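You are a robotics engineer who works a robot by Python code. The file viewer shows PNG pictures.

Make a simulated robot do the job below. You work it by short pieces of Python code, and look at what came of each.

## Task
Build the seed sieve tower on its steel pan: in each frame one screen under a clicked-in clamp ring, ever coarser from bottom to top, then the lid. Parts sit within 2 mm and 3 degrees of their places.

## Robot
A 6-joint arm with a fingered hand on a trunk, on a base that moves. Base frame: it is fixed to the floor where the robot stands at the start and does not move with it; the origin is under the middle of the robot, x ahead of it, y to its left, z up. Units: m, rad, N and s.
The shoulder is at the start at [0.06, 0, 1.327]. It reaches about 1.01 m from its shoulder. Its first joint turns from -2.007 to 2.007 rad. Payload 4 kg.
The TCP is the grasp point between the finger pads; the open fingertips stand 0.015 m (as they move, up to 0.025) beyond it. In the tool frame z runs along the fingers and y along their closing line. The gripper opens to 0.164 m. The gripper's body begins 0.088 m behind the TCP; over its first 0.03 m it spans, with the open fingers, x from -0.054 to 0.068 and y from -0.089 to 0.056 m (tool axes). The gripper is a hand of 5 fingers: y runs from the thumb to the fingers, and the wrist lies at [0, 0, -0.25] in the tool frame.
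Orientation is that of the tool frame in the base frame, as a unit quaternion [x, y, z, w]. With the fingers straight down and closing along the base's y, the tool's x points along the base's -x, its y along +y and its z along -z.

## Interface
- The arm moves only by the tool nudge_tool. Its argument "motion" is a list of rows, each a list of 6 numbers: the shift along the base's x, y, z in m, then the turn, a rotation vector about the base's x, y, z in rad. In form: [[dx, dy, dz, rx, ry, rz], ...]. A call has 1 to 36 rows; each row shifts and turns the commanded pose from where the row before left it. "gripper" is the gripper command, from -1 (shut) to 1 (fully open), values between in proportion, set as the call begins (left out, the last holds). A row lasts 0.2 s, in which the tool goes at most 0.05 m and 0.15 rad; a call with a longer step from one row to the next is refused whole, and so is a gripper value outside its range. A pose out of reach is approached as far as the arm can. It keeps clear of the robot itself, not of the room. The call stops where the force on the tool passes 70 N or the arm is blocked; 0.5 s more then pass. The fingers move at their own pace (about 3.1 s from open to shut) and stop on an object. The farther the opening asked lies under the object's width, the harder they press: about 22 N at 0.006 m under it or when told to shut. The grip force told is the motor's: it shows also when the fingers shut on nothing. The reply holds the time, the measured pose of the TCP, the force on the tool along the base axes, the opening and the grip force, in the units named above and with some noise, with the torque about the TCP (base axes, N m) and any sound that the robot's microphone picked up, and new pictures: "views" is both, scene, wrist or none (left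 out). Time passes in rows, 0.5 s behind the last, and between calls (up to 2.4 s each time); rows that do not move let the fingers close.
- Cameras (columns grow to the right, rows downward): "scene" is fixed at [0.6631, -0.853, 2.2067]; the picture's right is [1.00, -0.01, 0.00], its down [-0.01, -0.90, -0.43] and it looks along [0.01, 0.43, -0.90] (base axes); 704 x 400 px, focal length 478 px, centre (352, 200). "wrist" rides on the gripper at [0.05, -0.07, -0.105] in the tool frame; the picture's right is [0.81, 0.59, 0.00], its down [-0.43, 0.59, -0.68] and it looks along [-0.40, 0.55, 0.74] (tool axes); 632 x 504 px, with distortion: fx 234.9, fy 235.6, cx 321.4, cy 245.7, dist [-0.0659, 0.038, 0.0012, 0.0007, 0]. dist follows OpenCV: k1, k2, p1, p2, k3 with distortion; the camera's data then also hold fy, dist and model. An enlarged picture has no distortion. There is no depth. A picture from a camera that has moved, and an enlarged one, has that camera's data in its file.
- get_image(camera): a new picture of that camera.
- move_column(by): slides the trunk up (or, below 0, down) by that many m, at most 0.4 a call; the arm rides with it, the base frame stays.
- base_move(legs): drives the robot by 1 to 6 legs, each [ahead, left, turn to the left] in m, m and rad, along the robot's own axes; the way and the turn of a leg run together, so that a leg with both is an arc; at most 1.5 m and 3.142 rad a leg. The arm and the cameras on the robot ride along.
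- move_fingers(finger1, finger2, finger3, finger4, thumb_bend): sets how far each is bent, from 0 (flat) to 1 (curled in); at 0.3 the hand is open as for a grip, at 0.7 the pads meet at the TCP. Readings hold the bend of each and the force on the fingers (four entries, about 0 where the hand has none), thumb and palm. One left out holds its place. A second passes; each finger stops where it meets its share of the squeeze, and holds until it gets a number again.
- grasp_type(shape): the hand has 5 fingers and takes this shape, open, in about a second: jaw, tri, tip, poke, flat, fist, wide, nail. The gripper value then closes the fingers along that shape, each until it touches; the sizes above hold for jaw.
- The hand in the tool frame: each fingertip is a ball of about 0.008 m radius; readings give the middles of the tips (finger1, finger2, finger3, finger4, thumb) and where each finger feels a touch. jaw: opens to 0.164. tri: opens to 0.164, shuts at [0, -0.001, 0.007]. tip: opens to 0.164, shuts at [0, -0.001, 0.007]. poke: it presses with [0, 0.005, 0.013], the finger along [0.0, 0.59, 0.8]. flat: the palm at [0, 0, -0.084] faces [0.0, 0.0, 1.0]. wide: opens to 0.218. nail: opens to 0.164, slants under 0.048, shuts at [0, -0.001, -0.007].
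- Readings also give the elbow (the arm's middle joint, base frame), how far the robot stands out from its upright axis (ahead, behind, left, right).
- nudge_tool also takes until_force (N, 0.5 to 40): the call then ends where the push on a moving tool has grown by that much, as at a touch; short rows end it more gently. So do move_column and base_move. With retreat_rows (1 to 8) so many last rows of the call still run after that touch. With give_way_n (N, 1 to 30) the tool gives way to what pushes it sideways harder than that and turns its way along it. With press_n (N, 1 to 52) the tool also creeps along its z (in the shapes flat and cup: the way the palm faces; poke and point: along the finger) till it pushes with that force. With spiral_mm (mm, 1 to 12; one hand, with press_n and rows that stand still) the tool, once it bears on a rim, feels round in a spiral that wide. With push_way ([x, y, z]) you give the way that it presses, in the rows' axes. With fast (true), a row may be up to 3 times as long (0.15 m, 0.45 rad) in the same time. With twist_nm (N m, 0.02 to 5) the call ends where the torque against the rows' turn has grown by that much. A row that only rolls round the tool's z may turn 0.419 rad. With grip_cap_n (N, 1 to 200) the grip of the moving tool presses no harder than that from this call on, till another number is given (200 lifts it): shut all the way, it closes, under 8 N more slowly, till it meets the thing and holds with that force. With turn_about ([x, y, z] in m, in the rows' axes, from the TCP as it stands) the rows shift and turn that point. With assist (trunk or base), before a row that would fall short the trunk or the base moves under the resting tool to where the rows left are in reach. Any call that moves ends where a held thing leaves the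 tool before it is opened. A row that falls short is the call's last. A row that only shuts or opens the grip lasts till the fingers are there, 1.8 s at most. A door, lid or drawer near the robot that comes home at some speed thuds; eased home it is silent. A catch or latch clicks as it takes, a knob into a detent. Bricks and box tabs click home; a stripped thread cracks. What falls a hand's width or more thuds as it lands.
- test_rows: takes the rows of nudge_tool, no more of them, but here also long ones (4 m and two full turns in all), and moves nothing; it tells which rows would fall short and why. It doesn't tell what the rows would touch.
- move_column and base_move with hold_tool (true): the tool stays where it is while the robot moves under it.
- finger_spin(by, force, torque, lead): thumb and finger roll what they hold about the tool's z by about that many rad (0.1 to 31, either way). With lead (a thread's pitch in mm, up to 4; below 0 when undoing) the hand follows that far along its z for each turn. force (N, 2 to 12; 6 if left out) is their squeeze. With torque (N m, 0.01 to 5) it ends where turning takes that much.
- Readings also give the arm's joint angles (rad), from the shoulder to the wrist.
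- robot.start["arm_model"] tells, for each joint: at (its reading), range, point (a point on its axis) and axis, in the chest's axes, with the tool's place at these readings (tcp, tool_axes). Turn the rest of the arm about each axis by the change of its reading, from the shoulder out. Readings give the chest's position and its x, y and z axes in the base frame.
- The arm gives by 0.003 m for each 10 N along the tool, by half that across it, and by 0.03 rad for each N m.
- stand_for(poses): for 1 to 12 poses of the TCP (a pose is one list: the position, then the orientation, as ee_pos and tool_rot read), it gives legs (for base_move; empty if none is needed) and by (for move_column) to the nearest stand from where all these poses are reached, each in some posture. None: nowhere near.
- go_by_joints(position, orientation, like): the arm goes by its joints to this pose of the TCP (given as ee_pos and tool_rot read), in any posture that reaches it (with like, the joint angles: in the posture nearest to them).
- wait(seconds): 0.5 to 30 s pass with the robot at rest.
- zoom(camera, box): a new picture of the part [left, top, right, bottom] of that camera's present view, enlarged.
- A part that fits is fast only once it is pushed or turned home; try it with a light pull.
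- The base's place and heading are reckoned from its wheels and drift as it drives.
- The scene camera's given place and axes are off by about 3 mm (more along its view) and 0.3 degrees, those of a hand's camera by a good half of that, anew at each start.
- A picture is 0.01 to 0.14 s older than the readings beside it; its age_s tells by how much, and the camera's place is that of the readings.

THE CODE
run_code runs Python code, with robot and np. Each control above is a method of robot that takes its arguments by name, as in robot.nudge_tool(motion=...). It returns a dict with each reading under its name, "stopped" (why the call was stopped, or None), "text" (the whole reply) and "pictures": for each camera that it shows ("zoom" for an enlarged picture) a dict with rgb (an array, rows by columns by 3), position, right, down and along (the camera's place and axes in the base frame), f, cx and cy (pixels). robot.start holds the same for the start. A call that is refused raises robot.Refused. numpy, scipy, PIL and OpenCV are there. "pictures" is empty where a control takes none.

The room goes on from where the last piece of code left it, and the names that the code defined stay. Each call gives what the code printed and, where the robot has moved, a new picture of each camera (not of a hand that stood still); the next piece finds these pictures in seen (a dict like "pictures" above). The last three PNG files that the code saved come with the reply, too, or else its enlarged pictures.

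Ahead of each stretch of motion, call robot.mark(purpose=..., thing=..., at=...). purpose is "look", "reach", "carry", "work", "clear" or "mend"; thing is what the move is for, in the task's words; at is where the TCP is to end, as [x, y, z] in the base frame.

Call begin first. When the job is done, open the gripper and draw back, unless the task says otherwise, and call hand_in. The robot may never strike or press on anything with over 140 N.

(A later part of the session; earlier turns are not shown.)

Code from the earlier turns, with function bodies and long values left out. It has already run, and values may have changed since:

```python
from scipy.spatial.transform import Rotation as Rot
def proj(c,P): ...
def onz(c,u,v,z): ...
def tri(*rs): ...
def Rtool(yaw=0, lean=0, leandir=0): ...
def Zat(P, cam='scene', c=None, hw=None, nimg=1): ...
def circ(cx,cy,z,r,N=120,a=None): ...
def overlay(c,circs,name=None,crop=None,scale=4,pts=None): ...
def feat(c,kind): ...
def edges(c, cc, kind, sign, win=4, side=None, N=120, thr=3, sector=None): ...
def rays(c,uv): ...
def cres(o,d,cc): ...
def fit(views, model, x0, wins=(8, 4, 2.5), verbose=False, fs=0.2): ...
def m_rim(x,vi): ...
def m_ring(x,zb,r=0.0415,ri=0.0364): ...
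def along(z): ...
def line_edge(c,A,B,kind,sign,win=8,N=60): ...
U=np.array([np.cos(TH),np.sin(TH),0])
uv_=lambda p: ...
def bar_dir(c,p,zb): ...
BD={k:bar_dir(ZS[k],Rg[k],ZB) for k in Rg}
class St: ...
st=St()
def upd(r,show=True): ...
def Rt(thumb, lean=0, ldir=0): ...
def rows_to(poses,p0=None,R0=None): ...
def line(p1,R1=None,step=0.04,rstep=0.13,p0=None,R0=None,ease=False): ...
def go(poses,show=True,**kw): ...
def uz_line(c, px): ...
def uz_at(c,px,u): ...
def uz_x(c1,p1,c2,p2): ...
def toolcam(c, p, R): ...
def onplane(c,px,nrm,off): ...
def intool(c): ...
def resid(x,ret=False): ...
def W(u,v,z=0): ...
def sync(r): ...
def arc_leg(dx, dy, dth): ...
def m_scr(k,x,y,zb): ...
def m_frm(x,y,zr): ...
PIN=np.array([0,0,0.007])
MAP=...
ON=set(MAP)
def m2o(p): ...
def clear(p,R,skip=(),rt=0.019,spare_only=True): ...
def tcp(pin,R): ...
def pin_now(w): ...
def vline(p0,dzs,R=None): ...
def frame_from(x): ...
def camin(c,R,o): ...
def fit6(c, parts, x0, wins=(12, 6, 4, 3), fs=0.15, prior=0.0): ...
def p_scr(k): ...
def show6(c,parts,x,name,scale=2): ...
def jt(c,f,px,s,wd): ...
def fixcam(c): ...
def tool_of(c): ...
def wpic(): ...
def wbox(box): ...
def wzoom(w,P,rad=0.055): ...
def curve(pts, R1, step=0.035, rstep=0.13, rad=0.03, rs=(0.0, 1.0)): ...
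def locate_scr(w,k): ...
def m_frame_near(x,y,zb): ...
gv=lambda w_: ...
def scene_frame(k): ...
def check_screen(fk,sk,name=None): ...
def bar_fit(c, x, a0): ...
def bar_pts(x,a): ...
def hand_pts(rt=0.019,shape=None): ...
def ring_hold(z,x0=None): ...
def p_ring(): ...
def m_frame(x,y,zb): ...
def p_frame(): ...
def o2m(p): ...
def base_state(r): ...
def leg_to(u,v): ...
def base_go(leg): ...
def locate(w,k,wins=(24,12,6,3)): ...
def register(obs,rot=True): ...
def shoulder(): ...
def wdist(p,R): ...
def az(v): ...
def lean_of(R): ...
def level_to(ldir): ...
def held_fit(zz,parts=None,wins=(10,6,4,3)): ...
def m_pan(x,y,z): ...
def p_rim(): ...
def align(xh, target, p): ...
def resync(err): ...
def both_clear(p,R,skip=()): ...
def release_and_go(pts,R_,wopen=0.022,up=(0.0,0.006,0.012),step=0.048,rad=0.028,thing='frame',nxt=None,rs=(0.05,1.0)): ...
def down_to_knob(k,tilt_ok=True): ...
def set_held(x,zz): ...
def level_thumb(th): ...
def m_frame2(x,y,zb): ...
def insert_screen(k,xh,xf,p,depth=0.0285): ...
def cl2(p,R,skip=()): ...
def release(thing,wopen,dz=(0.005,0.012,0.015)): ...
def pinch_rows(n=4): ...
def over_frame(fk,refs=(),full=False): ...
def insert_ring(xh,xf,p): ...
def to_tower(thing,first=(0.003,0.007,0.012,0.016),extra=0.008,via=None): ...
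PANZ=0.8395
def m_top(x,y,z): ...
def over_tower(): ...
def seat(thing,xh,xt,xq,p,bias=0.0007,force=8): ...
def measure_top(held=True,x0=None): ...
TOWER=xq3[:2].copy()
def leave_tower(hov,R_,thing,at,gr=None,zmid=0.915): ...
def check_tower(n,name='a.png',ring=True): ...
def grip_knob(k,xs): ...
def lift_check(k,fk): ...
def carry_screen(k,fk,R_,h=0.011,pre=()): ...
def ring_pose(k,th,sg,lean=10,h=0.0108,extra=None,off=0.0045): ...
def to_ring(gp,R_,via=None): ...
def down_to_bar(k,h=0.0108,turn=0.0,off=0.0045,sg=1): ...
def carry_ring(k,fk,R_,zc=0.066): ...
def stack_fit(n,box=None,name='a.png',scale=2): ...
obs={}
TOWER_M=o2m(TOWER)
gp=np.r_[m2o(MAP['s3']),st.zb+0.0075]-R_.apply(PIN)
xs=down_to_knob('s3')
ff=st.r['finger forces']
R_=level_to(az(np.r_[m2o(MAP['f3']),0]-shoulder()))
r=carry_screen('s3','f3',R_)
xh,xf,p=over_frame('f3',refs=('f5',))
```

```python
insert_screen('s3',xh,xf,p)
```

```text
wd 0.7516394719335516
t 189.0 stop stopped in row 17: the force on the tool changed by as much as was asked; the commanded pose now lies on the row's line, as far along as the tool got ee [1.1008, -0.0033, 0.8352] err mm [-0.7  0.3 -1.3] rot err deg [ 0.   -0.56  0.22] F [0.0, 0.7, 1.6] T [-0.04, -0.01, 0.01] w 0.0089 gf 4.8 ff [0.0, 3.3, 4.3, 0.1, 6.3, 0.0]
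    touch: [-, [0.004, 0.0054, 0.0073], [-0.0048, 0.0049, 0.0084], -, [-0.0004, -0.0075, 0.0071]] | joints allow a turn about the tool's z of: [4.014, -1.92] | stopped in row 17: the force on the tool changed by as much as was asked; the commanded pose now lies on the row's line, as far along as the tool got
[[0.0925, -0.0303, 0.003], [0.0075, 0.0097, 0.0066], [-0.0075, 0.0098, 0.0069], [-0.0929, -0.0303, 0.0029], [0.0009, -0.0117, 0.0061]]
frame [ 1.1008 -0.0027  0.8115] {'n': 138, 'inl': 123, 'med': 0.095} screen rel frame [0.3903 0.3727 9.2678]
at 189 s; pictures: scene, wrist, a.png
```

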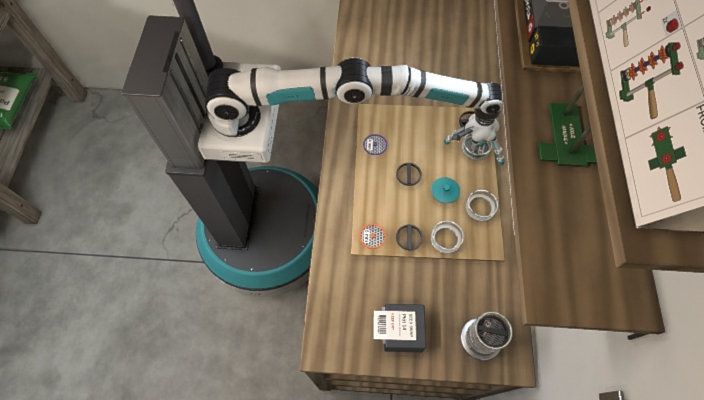

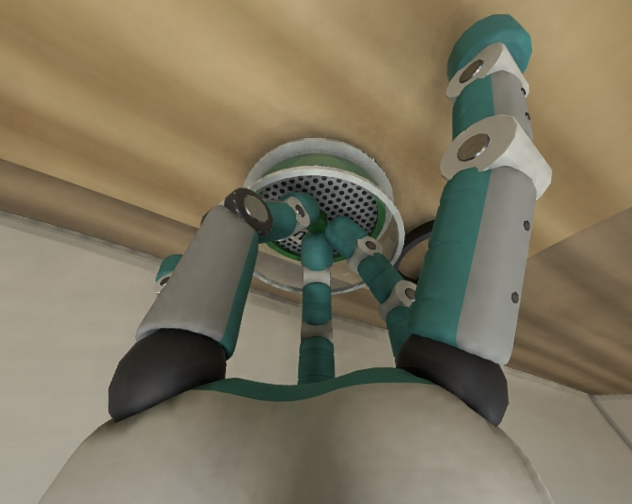

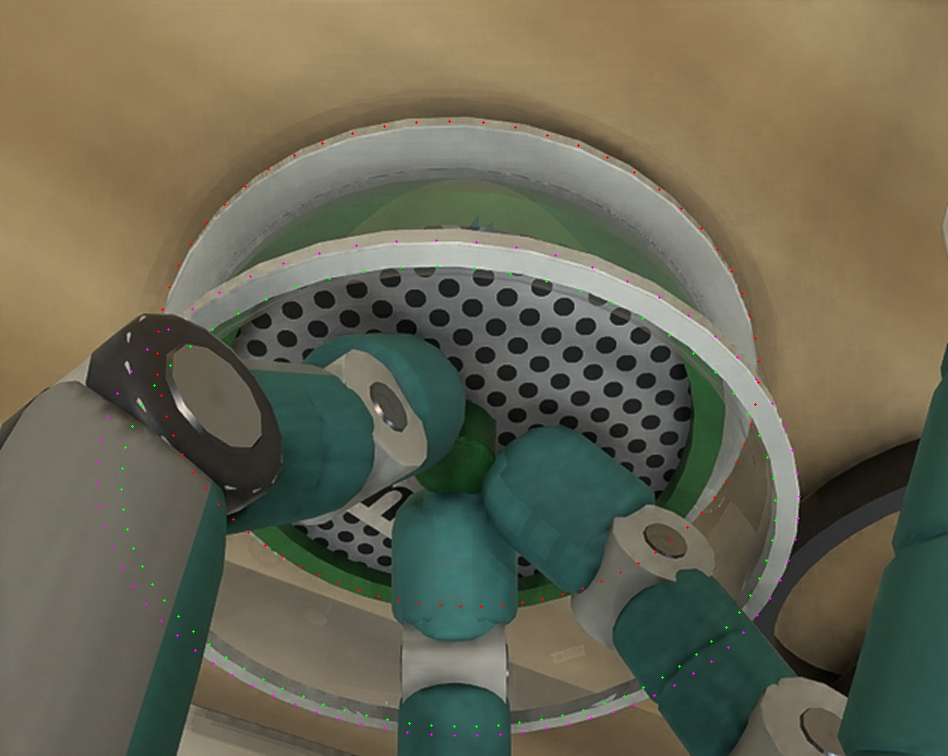

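```python
r=release('3 mm screen',0.017,dz=(0.006,0.014,0.016))
gp,R_=ring_pose('r2',np.degrees(BD['r2']+st.T[2])-90,1,lean=10.5,off=0.0055); print(wdist(gp,R_),cl2(gp,R_,('r2',)))
r=to_ring(gp,R_)
w=wpic(); x,i,z=locate(w,'f3',wins=(16,8,5,3)); print('f3',x,i,(x[:2]-m2o(MAP['f3']))*1000)
overlay(z,[],'a.png',scale=1.3)
```

```text
t 191.2 stop None ee [1.0995, -0.0042, 0.8725] err mm [-2.  -0.6  1.3] rot err deg [-0.1  -0.05  0.11] F [-0.5, 0.1, -0.1] T [-0.01, -0.04, 0.01] w 0.0179 gf 0.0 ff [0.0, 0.0, 0.0, 0.1, 0.0, 0.0]
    joints allow a turn about the tool's z of: [4.014, -1.92]
0.7349923551826814 [('f3', 59), ('f3', 54)]
6 [('f3', 14), ('f3', 24), ('f3', 28), ('f3', 28), ('f3', 29), ('r2', 21)] 0.7499212667015396
every row is in reach
t 193.0 stop None ee [1.1038, 0.1068, 0.8671] err mm [-1.7  0.8  2.7] rot err deg [ 0.09 -0.06  0.32] F [0.5, -0.7, -0.5] T [0.03, 0.0, 0.01] w 0.0279 gf 0.1 ff [0.0, 0.0, 0.0, 0.1, 0.0, 0.0]
    joints allow a turn about the tool's z of: [4.363, -1.396]
[-0.237, 1.178, 0.0, 0.764, -0.01, 1.011, -1.494]
f3 [ 1.1004 -0.0003  0.8126] {'n': 96, 'inl': 95, 'med': 0.048} [-1.297   2.2113]
at 193 s; pictures: scene, wrist, a.png
```

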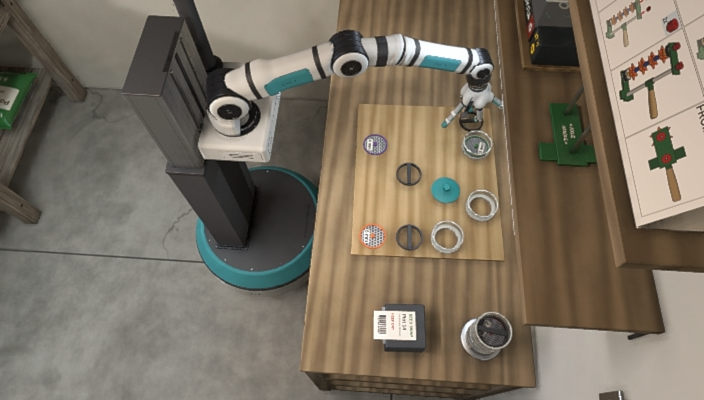

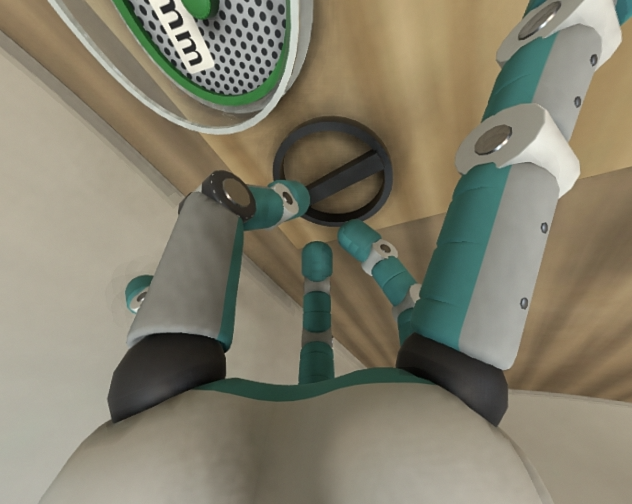

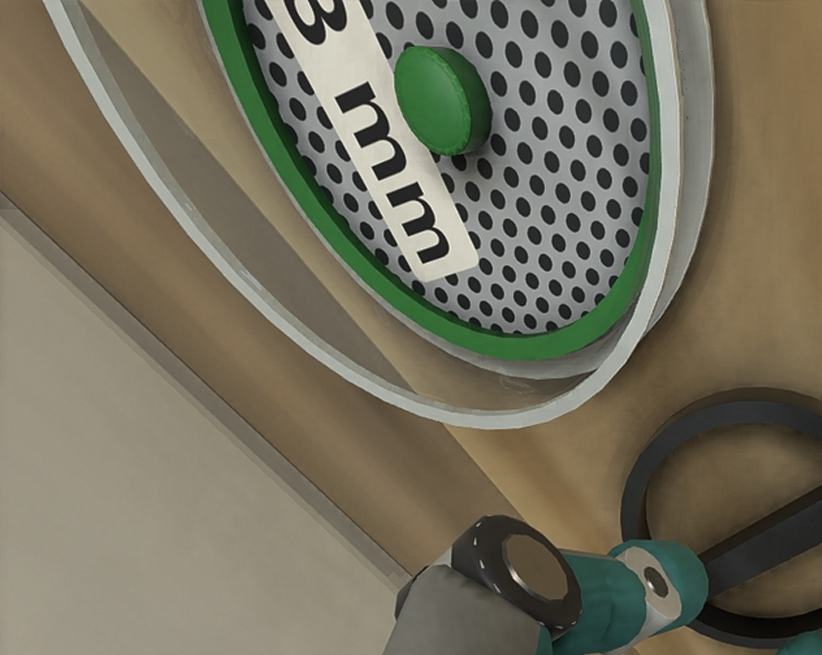

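```python
down_to_bar('r2',off=0.0055)
```

```text
[1.1002 0.1067 0.8122] {'n': 148, 'inl': 139, 'med': 0.179} bar 3.470248811337273 thumb -86.03224038549239 tool [1.104  0.1074 0.8681] cmd [1.1055 0.106  0.8644]
yaw fix -0.4533729310425372
d [ 0.0005 -0.0001 -0.0387]
wd 0.7373394571626961
t 195.1 stop None ee [1.1048, 0.1065, 0.8276] err mm [-1.1  0.6  1.9] rot err deg [ 0.32 -0.05  0.34] F [0.8, -0.7, 0.4] T [0.0, 0.06, 0.02] w 0.0277 gf 0.0 ff [0.4, 0.3, 0.0, 0.0, 0.1, 0.0]
    touch: [[0.1134, -0.0371, -0.0031], -, -, -, -] | joints allow a turn about the tool's z of: [4.363, -1.396]
{'n': 115, 'inl': 99, 'med': 0.071} ring vs pin [-5.9235 -0.2975 -9.1644] in tool [ 0.0075 -0.0002  0.0144]
[[0.1131, -0.0374, -0.011], [0.0132, 0.017, 0.0059], [-0.0128, 0.0161, 0.0061], [-0.1124, -0.0373, -0.0101], [0.0004, -0.0211, 0.0062]]
at 195 s; pictures: scene, wrist, b.png, a.png
```

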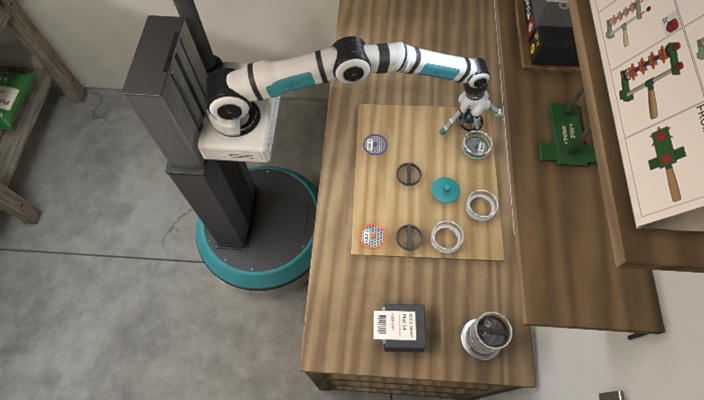

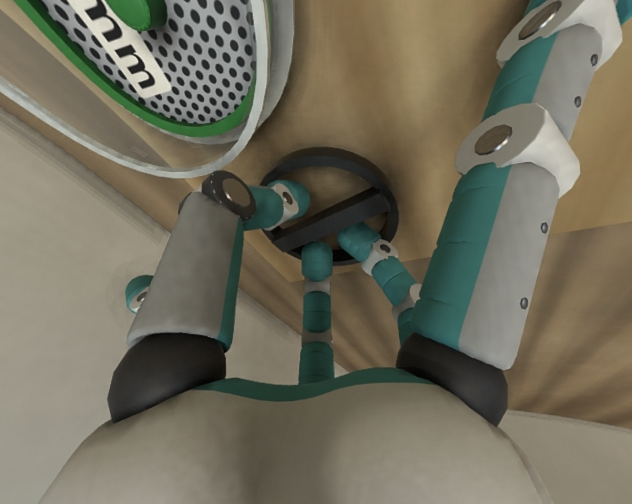

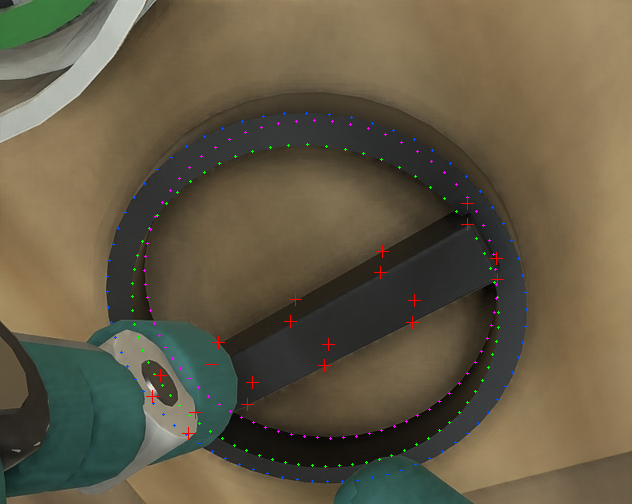

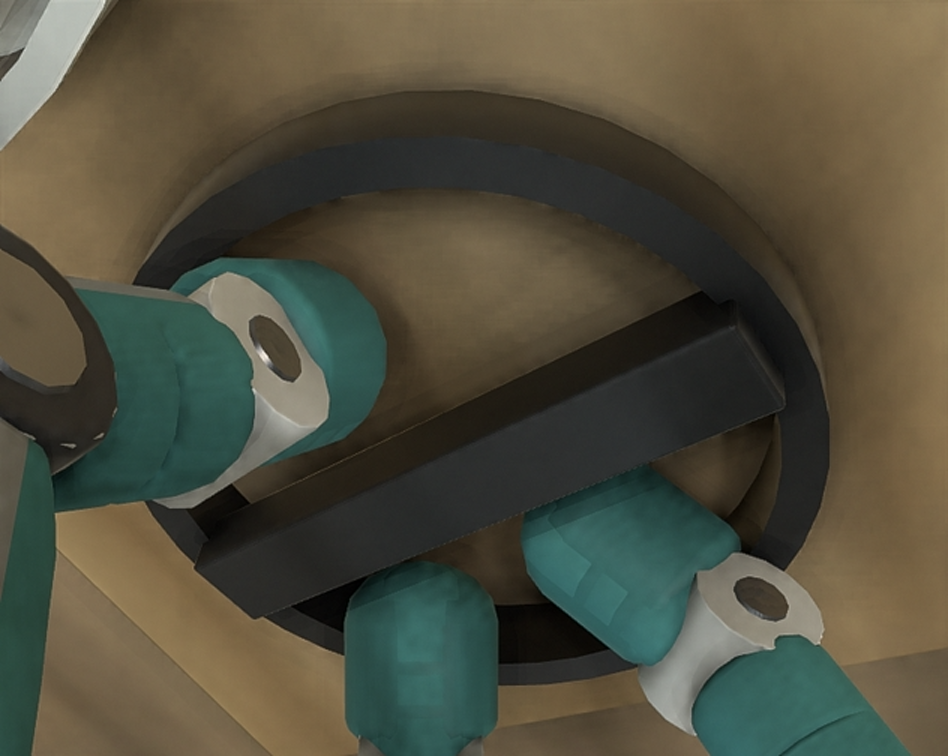

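```python
st.pup=0.0
def pinch_rows(n=4): return [(st.p+[0,0,st.pup-0.00005*(j+1)],st.R) for j in range(n)]
st.pup=0.0015; st.held=st.held+st.R.inv().apply([0,0,-st.pup])
R_=level_to(az(np.r_[m2o(MAP['f3']),0]-shoulder())+2)
r=carry_ring('r2','f3',R_); st.pup=0
xh,xf,p=over_frame('f3',full=True)
```

```text
wd 0.7274518879838541 0.7284403259347515 seat clearance [('board', 0), ('f3', 28), ('lid', 75)]
7 [('board', 0), ('board', 24), ('board', 47), ('f3', 42), ('f3', 38), ('f3', 37), ('board', 36)] [(12, 'f3'), (19, 'f3'), (20, 'f3')] 0.7364311502015707
every row is in reach
t 198.2 stop None ee [1.1059, -0.0033, 0.8782] err mm [-0.5 -1.  -0.3] rot err deg [ 0.04 -0.33  0.16] F [-0.1, 0.3, -0.6] T [0.0, 0.02, 0.0] w 0.0122 gf 15.7 ff [0.0, 7.9, 9.4, 0.0, 13.9, 0.1]
    touch: [-, [0.0051, 0.0058, 0.0059], [-0.0044, 0.0045, 0.0055], -, [-0.0002, -0.0079, 0.0064]] | joints allow a turn about the tool's z of: [4.538, -1.396]
[-0.093, 1.124, 0.0, 0.836, 0.012, 0.988, -1.597] [[0.0886, -0.0294, 0.0053], [0.0069, 0.0106, 0.0059], [-0.007, 0.0102, 0.0055], [-0.0997, -0.0326, 0.0003], [0.0007, -0.013, 0.0056]]
held [ 1.1009 -0.0033  0.8628] tilt [ 0.56 -3.16] in tool [ 0.0074 -0.0012  0.0153] {'n': 189, 'inl': 163, 'med': 0.082}
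 frame [ 1.101  -0.0013  0.8112] {'n': 135, 'inl': 119, 'med': 0.119} offset mm [  0.102    1.988  -51.5788]
at 198 s; pictures: scene, wrist, a.png
```

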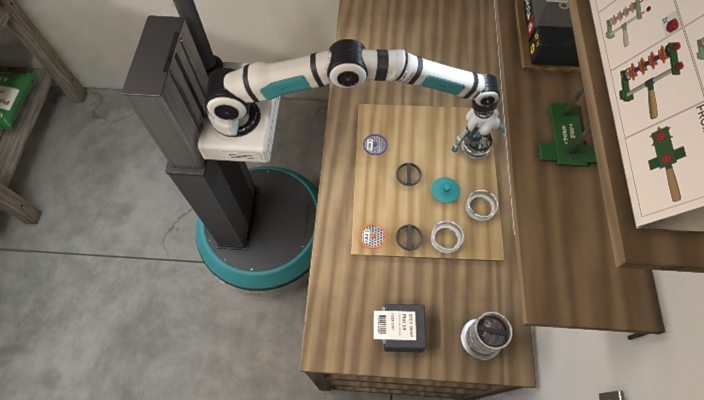

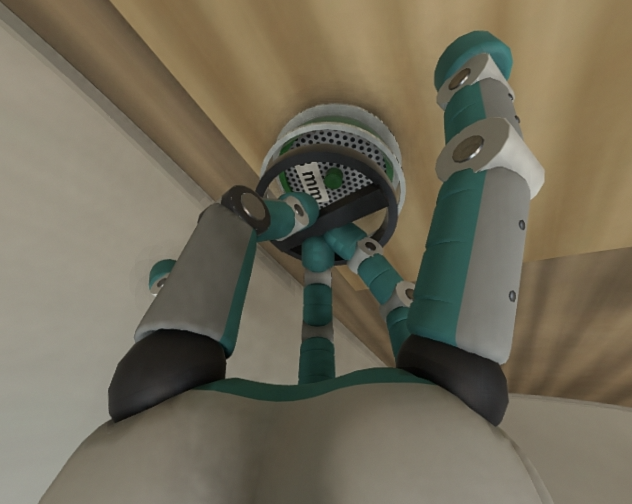

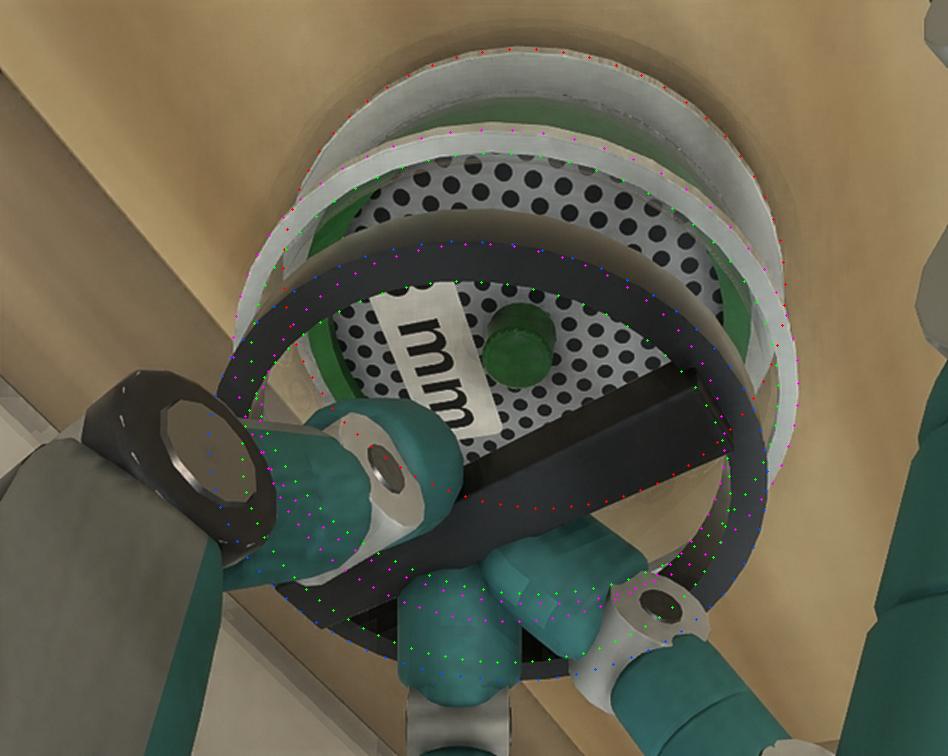

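```python
xh_=xh.copy(); xh_[4]*=0.75
r=insert_ring(xh_,xf,p); print(lean_of(st.R))
```

```text
wd 0.7340761812206553 0.7350283232765129
t 202.4 stop stopped in row 18: the force on the tool changed by as much as was asked; the commanded pose now lies on the row's line, as far along as the tool got ee [1.1073, -0.0005, 0.8422] err mm [ 0.4 -0.3 12.7] rot err deg [ 0.37 -0.38  0.16] F [-0.7, -0.4, 3.5] T [-0.02, -0.02, 0.0] w 0.0123 gf 15.2 ff [0.0, 8.7, 10.1, 0.1, 16.5, 0.0]
    touch: [-, [0.0056, 0.0056, 0.0049], [-0.0063, 0.0045, 0.006], -, [0.0007, -0.0085, 0.0064]] | joints allow a turn about the tool's z of: [4.538, -1.396] | heard: snap | stopped in row 18: the force on the tool changed by as much as was asked; the commanded pose now lies on the row's line, as far along as the tool got
frame [ 1.1012 -0.0006  0.8111] {'n': 152, 'inl': 131, 'med': 0.11} ring rel frame [ 0.2328 -0.0691 14.8155]
(9.262309716129923, 0.21962574833607976)
at 202 s; pictures: scene, wrist, a.png
```

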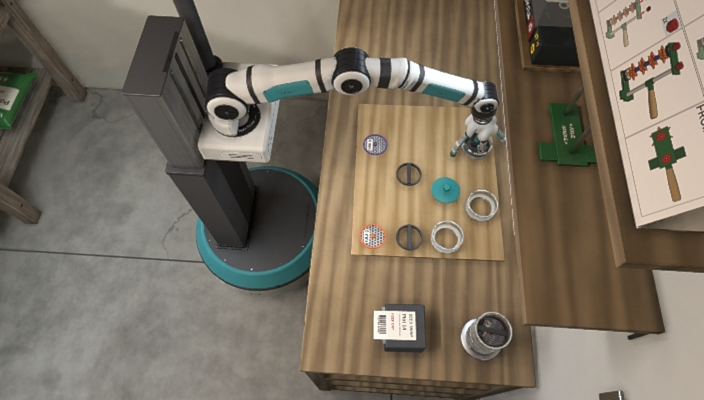

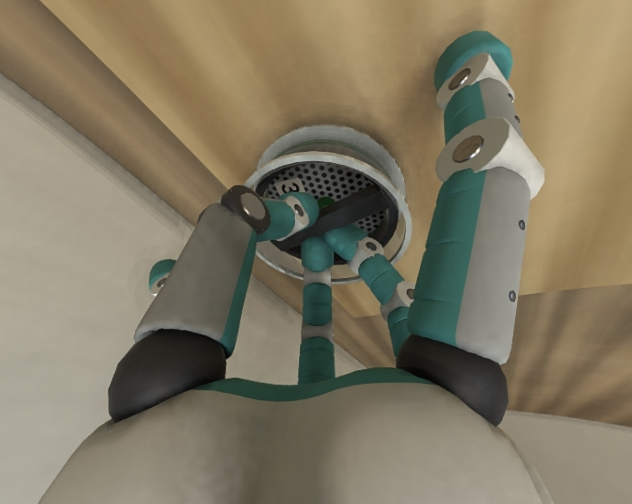

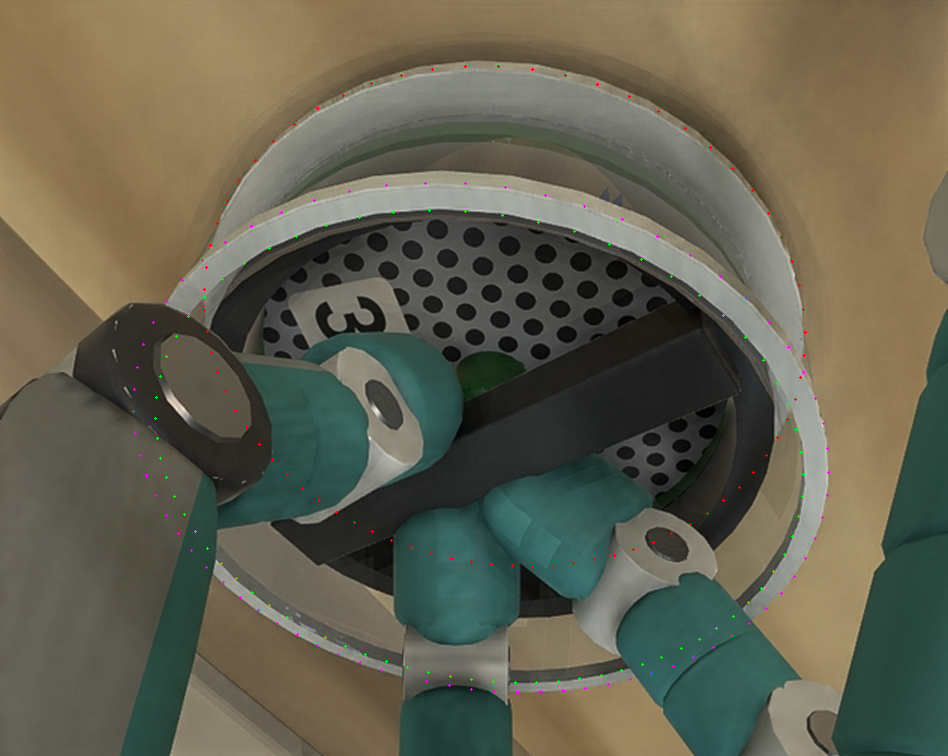

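```python
ON.discard('f3')
MAP['f3']=MAP['f3']
def wd_from(u,v,zs,xy_m,z,lean,toolvec):
    sh=np.r_[W(u,v)[:2]+(0.0595+0.004)*U[:2],zs]
    d=np.r_[xy_m,0]-sh; rad=az(d); R_=Rt(rad-90,lean,rad); p_=np.r_[xy_m,z]-R_.apply(toolvec)
    return float(np.linalg.norm(p_+R_.apply([0,0,-0.25])-sh))
print('held',st.held, 'check',wd_from(-0.3146,-0.363,1.127,TOWER_M,0.9044+0.012,12.1,[0.0094,-0.0007,0.0307]))
for v in (-0.35,-0.36,-0.37,-0.38,-0.39,-0.40):
    print(v,'L4',[round(wd_from(-0.312,v,1.127,TOWER_M,0.9364+0.012,l,st.held),4) for l in (8,9,10)],
      'f5',[round(wd_from(-0.312,v,1.127,MAP['f5'],st.zb+0.009,l,[0,0,0.016]),4) for l in (7,8,9,10,11)],
      's4',round(wd_from(-0.312,v,1.127,MAP['s4'],st.zb,0,[0,0,0.016]),3))
```

```text
held [ 0.0101 -0.0011  0.0298] check 0.7465105278667505
-0.35 L4 [0.7721, 0.7672, 0.7624] f5 [0.7581, 0.7535, 0.749, 0.7445, 0.74] s4 0.576
-0.36 L4 [0.7692, 0.7643, 0.7594] f5 [0.7603, 0.7558, 0.7512, 0.7467, 0.7422] s4 0.582
-0.37 L4 [0.7664, 0.7615, 0.7566] f5 [0.7626, 0.7581, 0.7535, 0.749, 0.7445] s4 0.589
-0.38 L4 [0.7637, 0.7588, 0.7539] f5 [0.7651, 0.7605, 0.756, 0.7515, 0.7469] s4 0.596
-0.39 L4 [0.7611, 0.7562, 0.7513] f5 [0.7677, 0.7631, 0.7585, 0.754, 0.7495] s4 0.603
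-0.4 L4 [0.7586, 0.7538, 0.7489] f5 [0.7703, 0.7658, 0.7612, 0.7567, 0.7522] s4 0.61
at 202 s; pictures: none, as the robot has not moved
```

```python
leg=leg_to(-0.312,-0.385); h=st.r['robot x, y, heading'][2]
dB=np.array([np.cos(h)*leg[0]-np.sin(h)*leg[1],np.sin(h)*leg[0]+np.cos(h)*leg[1],0]); print(leg,dB)
tw=m2o(TOWER_M); rad=az(np.r_[tw,0]-dB-shoulder()); R_=level_to(rad)
ax=np.array([np.sin(np.radians(rad)),-np.cos(np.radians(rad)),0]); R_=Rot.from_rotvec(ax*np.radians(1.0))*R_; print(lean_of(R_))
hov=np.r_[tw,st.ztop+0.028]-R_.apply(st.held); pre=hov-dB; print(pre,wdist(pre,R_))
p0=st.p; up=vline(st.p,(0.003,0.007,0.012,0.016)); st.p=up[-1][0]
dirn=(pre-st.p)*[1,1,0]; dirn/=np.linalg.norm(dirn)
poses=up+curve([st.p+dirn*0.006+[0,0,0.035],st.p*0.45+pre*0.55-U*0.004+[0,0,0.03],pre],R_,step=0.04,rad=0.025,rs=(0.05,0.95)); st.p=p0
print(len(poses),[round(wdist(*a),3) for a in poses],[clear(*a)[0] for a in poses[3:]],[round((a[0]+a[1].apply(st.held))[2]-st.zr,3) for a in poses])
t=robot.test_rows(motion=rows_to(poses))['text'].split('\n')[0]; print(t); assert t.startswith('every')
robot.mark(purpose='carry',thing='frame with 3 mm screen',at=list(hov-[0,0,0.033]))
r=go(poses)
zz=wbox([222,110,422,300]); xh=held_fit(zz); set_held(xh,zz); show6(zz,st.parts,xh,'a.png',scale=1.5)
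```

```text
[-0.003421094222610478, -0.3523556944692792, 0.0] [-0.0386 -0.3503  0.    ]
(10.79582868157763, -20.661044587305696)
[ 1.0745 -0.2815  0.9956] 0.7547902690031666
15 [0.735, 0.735, 0.735, 0.734, 0.734, 0.732, 0.73, 0.728, 0.727, 0.729, 0.733, 0.738, 0.744, 0.75, 0.755] [('board', 40), ('board', 56), ('board', 75), ('lid', 89), ('lid', 84), ('lid', 83), ('lid', 92), ('lid', 101), ('lid', 113), ('f6', 116), ('f6', 114), ('f6', 116)] [np.float64(-0.036), np.float64(-0.029), np.float64(-0.017), np.float64(-0.001), np.float64(0.016), np.float64(0.035), np.float64(0.049), np.float64(0.062), np.float64(0.075), np.float64(0.088), np.float64(0.097), np.float64(0.103), np.float64(0.108), np.float64(0.112), np.float64(0.115)]
every row is in reach
t 205.9 stop None ee [1.0743, -0.2819, 0.9959] err mm [-0.2 -0.4  0.3] rot err deg [ 0.17 -0.42  0.15] F [0.3, 1.1, -1.0] T [-0.03, 0.01, 0.0] w 0.0122 gf 15.9 ff [0.1, 7.9, 9.3, 0.0, 15.3, 0.0]
    touch: [-, [0.0061, 0.0049, 0.0054], [-0.0065, 0.0053, 0.0054], -, [0.0002, -0.008, 0.0058]] | joints allow a turn about the tool's z of: [4.538, -1.396]
held [ 1.0711 -0.2807  0.9632] tilt [-0.3 -1.9] in tool [ 0.0097 -0.0007  0.0308] {'n': 146, 'inl': 132, 'med': 0.044}
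at 206 s; pictures: scene, wrist, a.png
```

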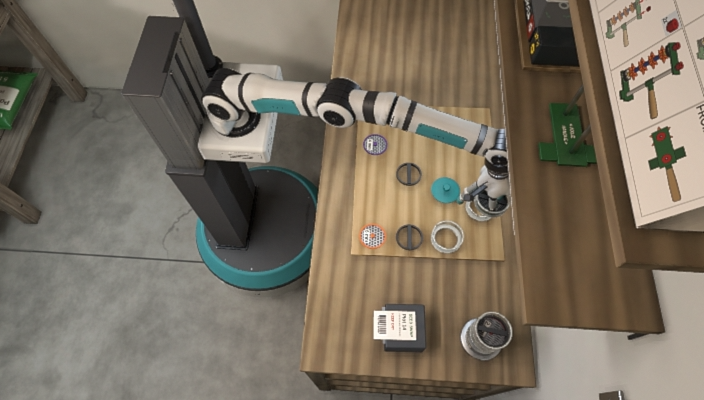

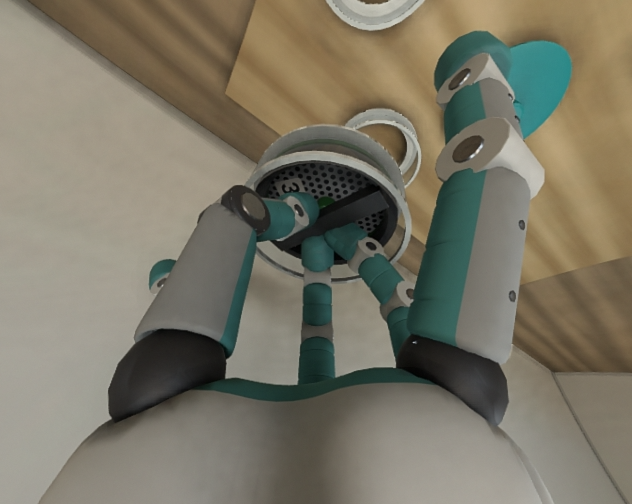

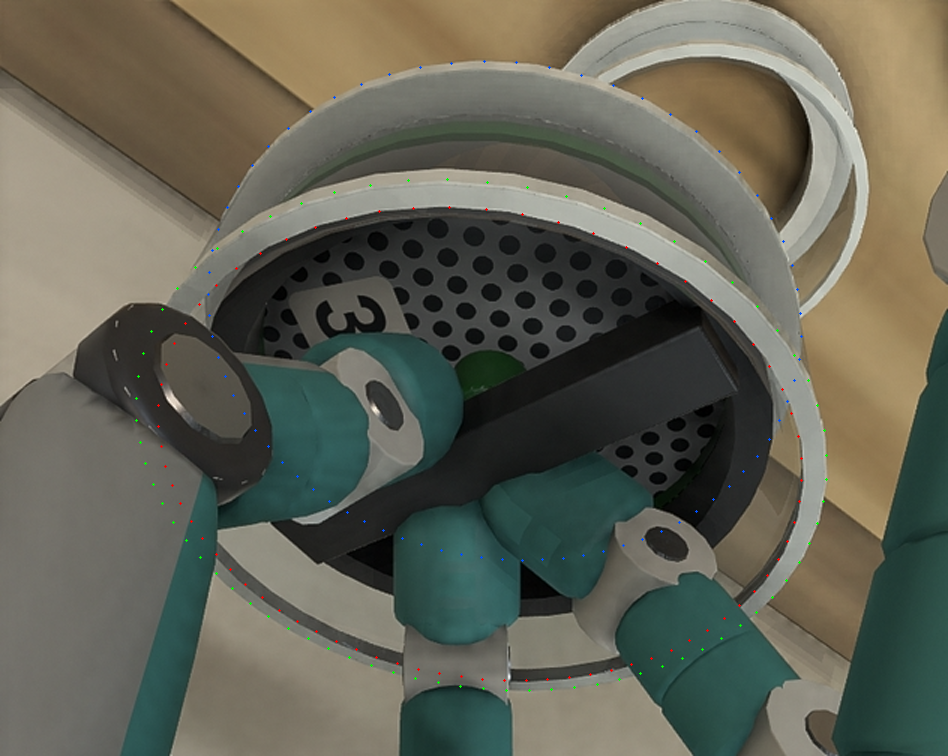

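```python
r=base_go(leg)
TOWER=np.array(m2o(TOWER_M)); print(TOWER, uv_(base_state(st.r)[0]))
w=wpic(); q=proj(w,np.r_[circ(*TOWER,PANZ-0.033,0.072,N=24),circ(*TOWER,st.ztop,0.056,N=24)])
zp=wbox([int(q[:,0].min())-4,int(q[:,1].min())-4,int(q[:,0].max())+4,int(min(q[:,1].max(),215))])
xq,i=fit([zp],lambda x,vi:m_pan(*x),[*TOWER,PANZ],wins=(40,24,14,8,4,3)); print(' pan',xq,i)
overlay(zp,[m[0] for m in m_pan(*xq)],'a.png',scale=2)
```

```text
t 219.3 stop None ee [1.0359, -0.641, 0.995] err mm [-0.2 -0.4  0.3] rot err deg [ 0.2  -0.43 -0.13] F [-1.1, 0.1, -0.3] T [-0.01, 0.0, -0.03] w 0.0121 gf 15.9 ff [0.0, 8.5, 9.5, 0.1, 16.3, 0.0]
    touch: [-, [0.0068, 0.0046, 0.0063], [-0.0059, 0.0052, 0.0057], -, [-0.0001, -0.0085, 0.0059]]
[0.2307, -0.3518, -0.101] [0.236, -0.3515, 1.1258] [0.9948, -0.1018, -0.0026]
[ 1.0315 -0.6311] [-0.3151 -0.3897]
 pan [ 1.0307 -0.6419  0.8399] {'n': 95, 'inl': 83, 'med': 0.089}
at 219 s; pictures: scene, wrist, a.png
```

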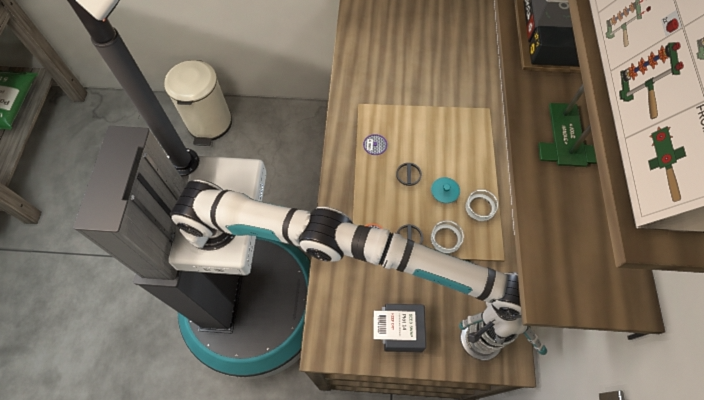

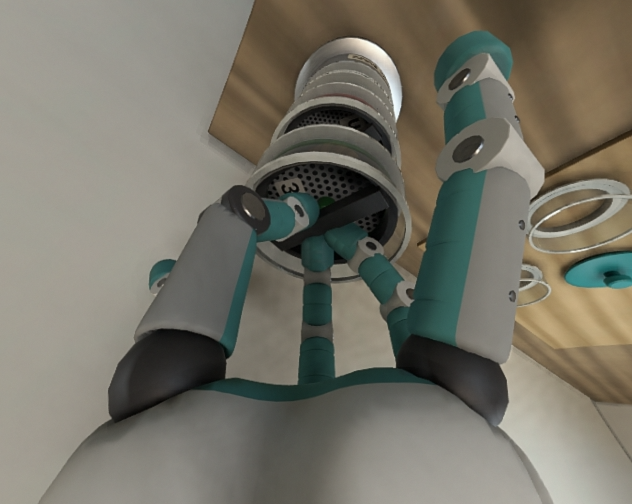

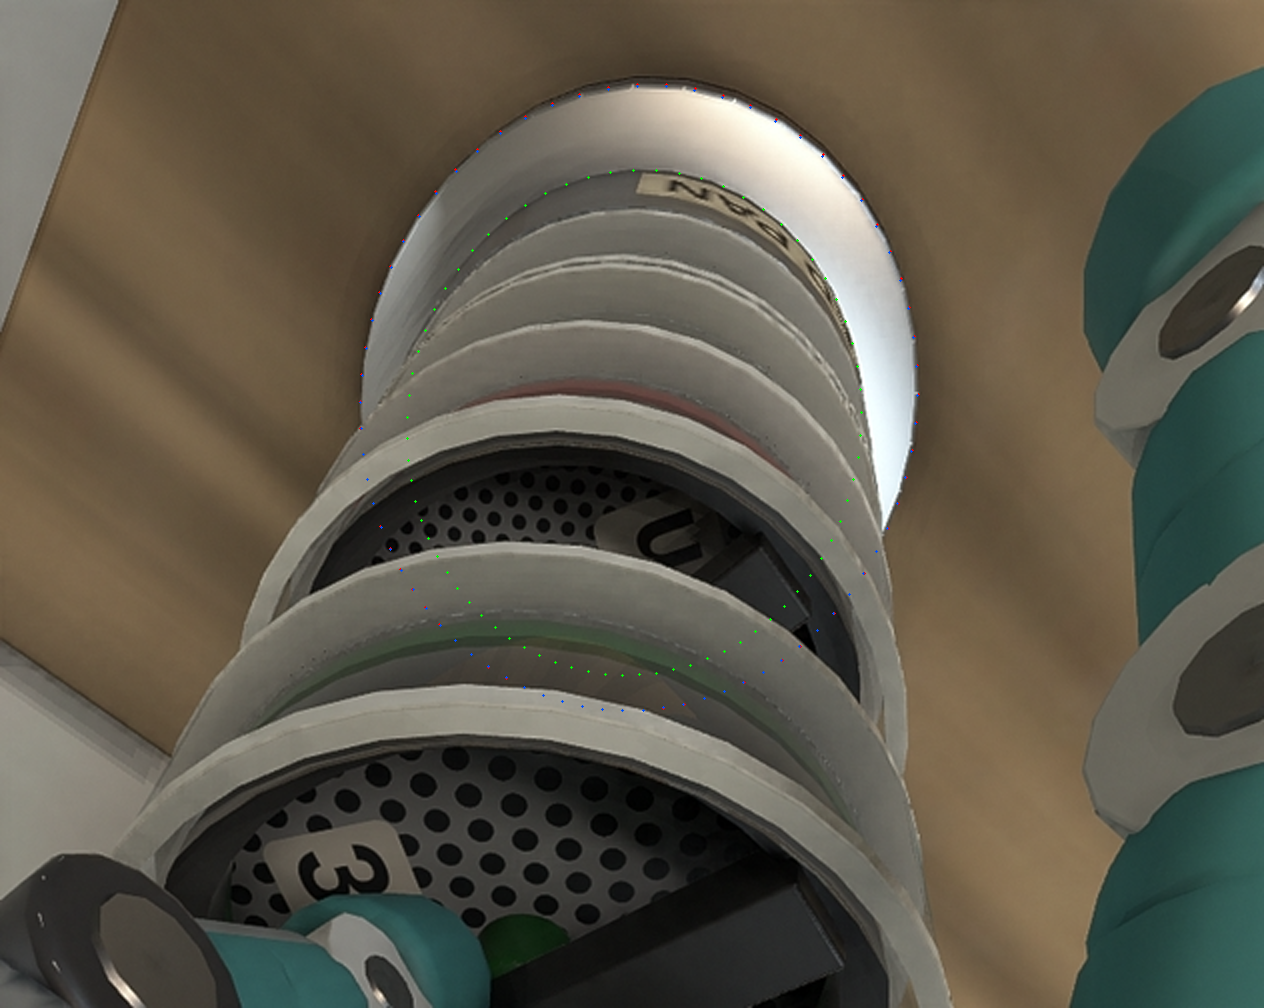

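```python
MAP['pan_a']=TOWER_M; obs={'pan_a':xq}; register(obs,rot=False)
for k in ['f6','f5']:
    try:
        x,i,z=locate(w,k,wins=(24,12,6,3)); print(k,x,i,(x[:2]-m2o(MAP[k]))*1000)
        if i['inl']>60 and i['inl']>0.6*i['n']: obs[k]=x
    except Exception as e: print(k,'fail',e)
TOWER=np.array(xq[:2])
xh,xt,xq,p=over_tower()
print(wdist(*align(xh,[*xt[:2],xt[2]+0.003],p)))
```

```text
T [ 0.0026 -0.0085 -0.018 ] res [0. 0.]
f6 [ 0.9647 -0.3396  0.8104] {'n': 171, 'inl': 162, 'med': 0.053} [ 2.7411 -1.0467]
f5 [ 1.0874 -0.2359  0.8093] {'n': 89, 'inl': 88, 'med': 0.053} [3.5021 0.0295]
held [ 1.0326 -0.6401  0.9627] tilt [-1.03 -1.88] in tool [ 0.0096 -0.0011  0.0306] {'n': 139, 'inl': 127, 'med': 0.044}
 pan [ 1.0307 -0.6419  0.84  ] {'n': 96, 'inl': 84, 'med': 0.092}
 top [ 1.0302 -0.6415  0.9369] {'n': 106, 'inl': 105, 'med': 0.064} offset mm [ -2.3709  -1.3954 -25.8183]
0.760587969769084
at 219 s; pictures: a.png
```

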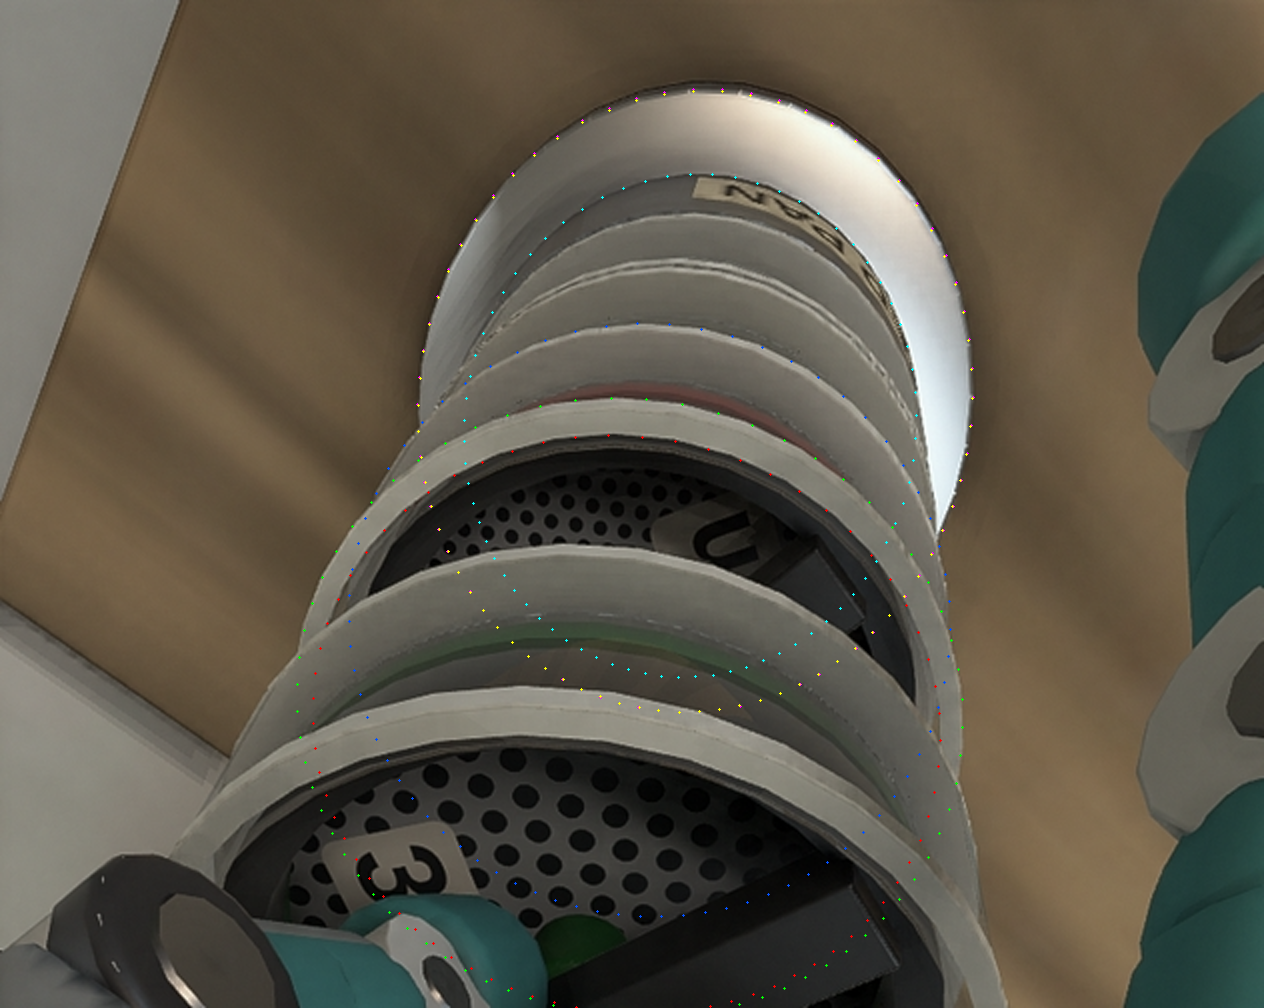

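```python
xh_=xh.copy(); xh_[4]*=0.4; xh_[3]*=0.8
xh2,xq2=seat('frame with 3 mm screen',xh_,xt,xq,p,bias=0.0005)
zp,xq,out=stack_fit(4,name='b.png')
```

```text
shift [-0.0016 -0.0022 -0.0229] wd 0.7555532627764149
t 223.4 stop stopped in row 17: the force on the tool changed by as much as was asked; the commanded pose now lies on the row's line, as far along as the tool got ee [1.0342, -0.6435, 0.9618] err mm [-0.3 -0.7  6.5] rot err deg [ 0.34 -0.43 -0.19] F [0.2, -0.2, 2.7] T [-0.03, 0.01, 0.02] w 0.0131 gf 16.3 ff [0.0, 8.7, 10.8, 0.1, 17.6, 0.0]
    touch: [-, [0.0057, 0.0044, 0.0048], [-0.0057, 0.0053, 0.0062], -, [0.0001, -0.0077, 0.0053]] | joints allow a turn about the tool's z of: [4.538, -1.396] | stopped in row 17: the force on the tool changed by as much as was asked; the commanded pose now lies on the row's line, as far along as the tool got
held [ 1.0299 -0.6419  0.9314] tilt [ 0.09 -0.29] in tool [ 0.0101 -0.0012  0.0299] {'n': 138, 'inl': 119, 'med': 0.053}
 pan [ 1.0301 -0.6415  0.8403] {'n': 103, 'inl': 90, 'med': 0.072} frame rel pan mm [-0.2263 -0.3776 91.1431]  sunk under old top 4.980528501298043
 pan [ 1.0301 -0.6415  0.8402] {'n': 102, 'inl': 87, 'med': 0.078}
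1 rim rel pan [-0.233   0.8247] {'n': 33, 'inl': 33, 'med': 0.032}
2 rim rel pan [0.0529 0.5887] {'n': 36, 'inl': 36, 'med': 0.072}
3 rim rel pan [-0.5892  0.042 ] {'n': 36, 'inl': 36, 'med': 0.043}
4 rim rel pan [-0.7367 -0.4773] {'n': 71, 'inl': 68, 'med': 0.055}
at 223 s; pictures: scene, wrist, a.png, b.png
```

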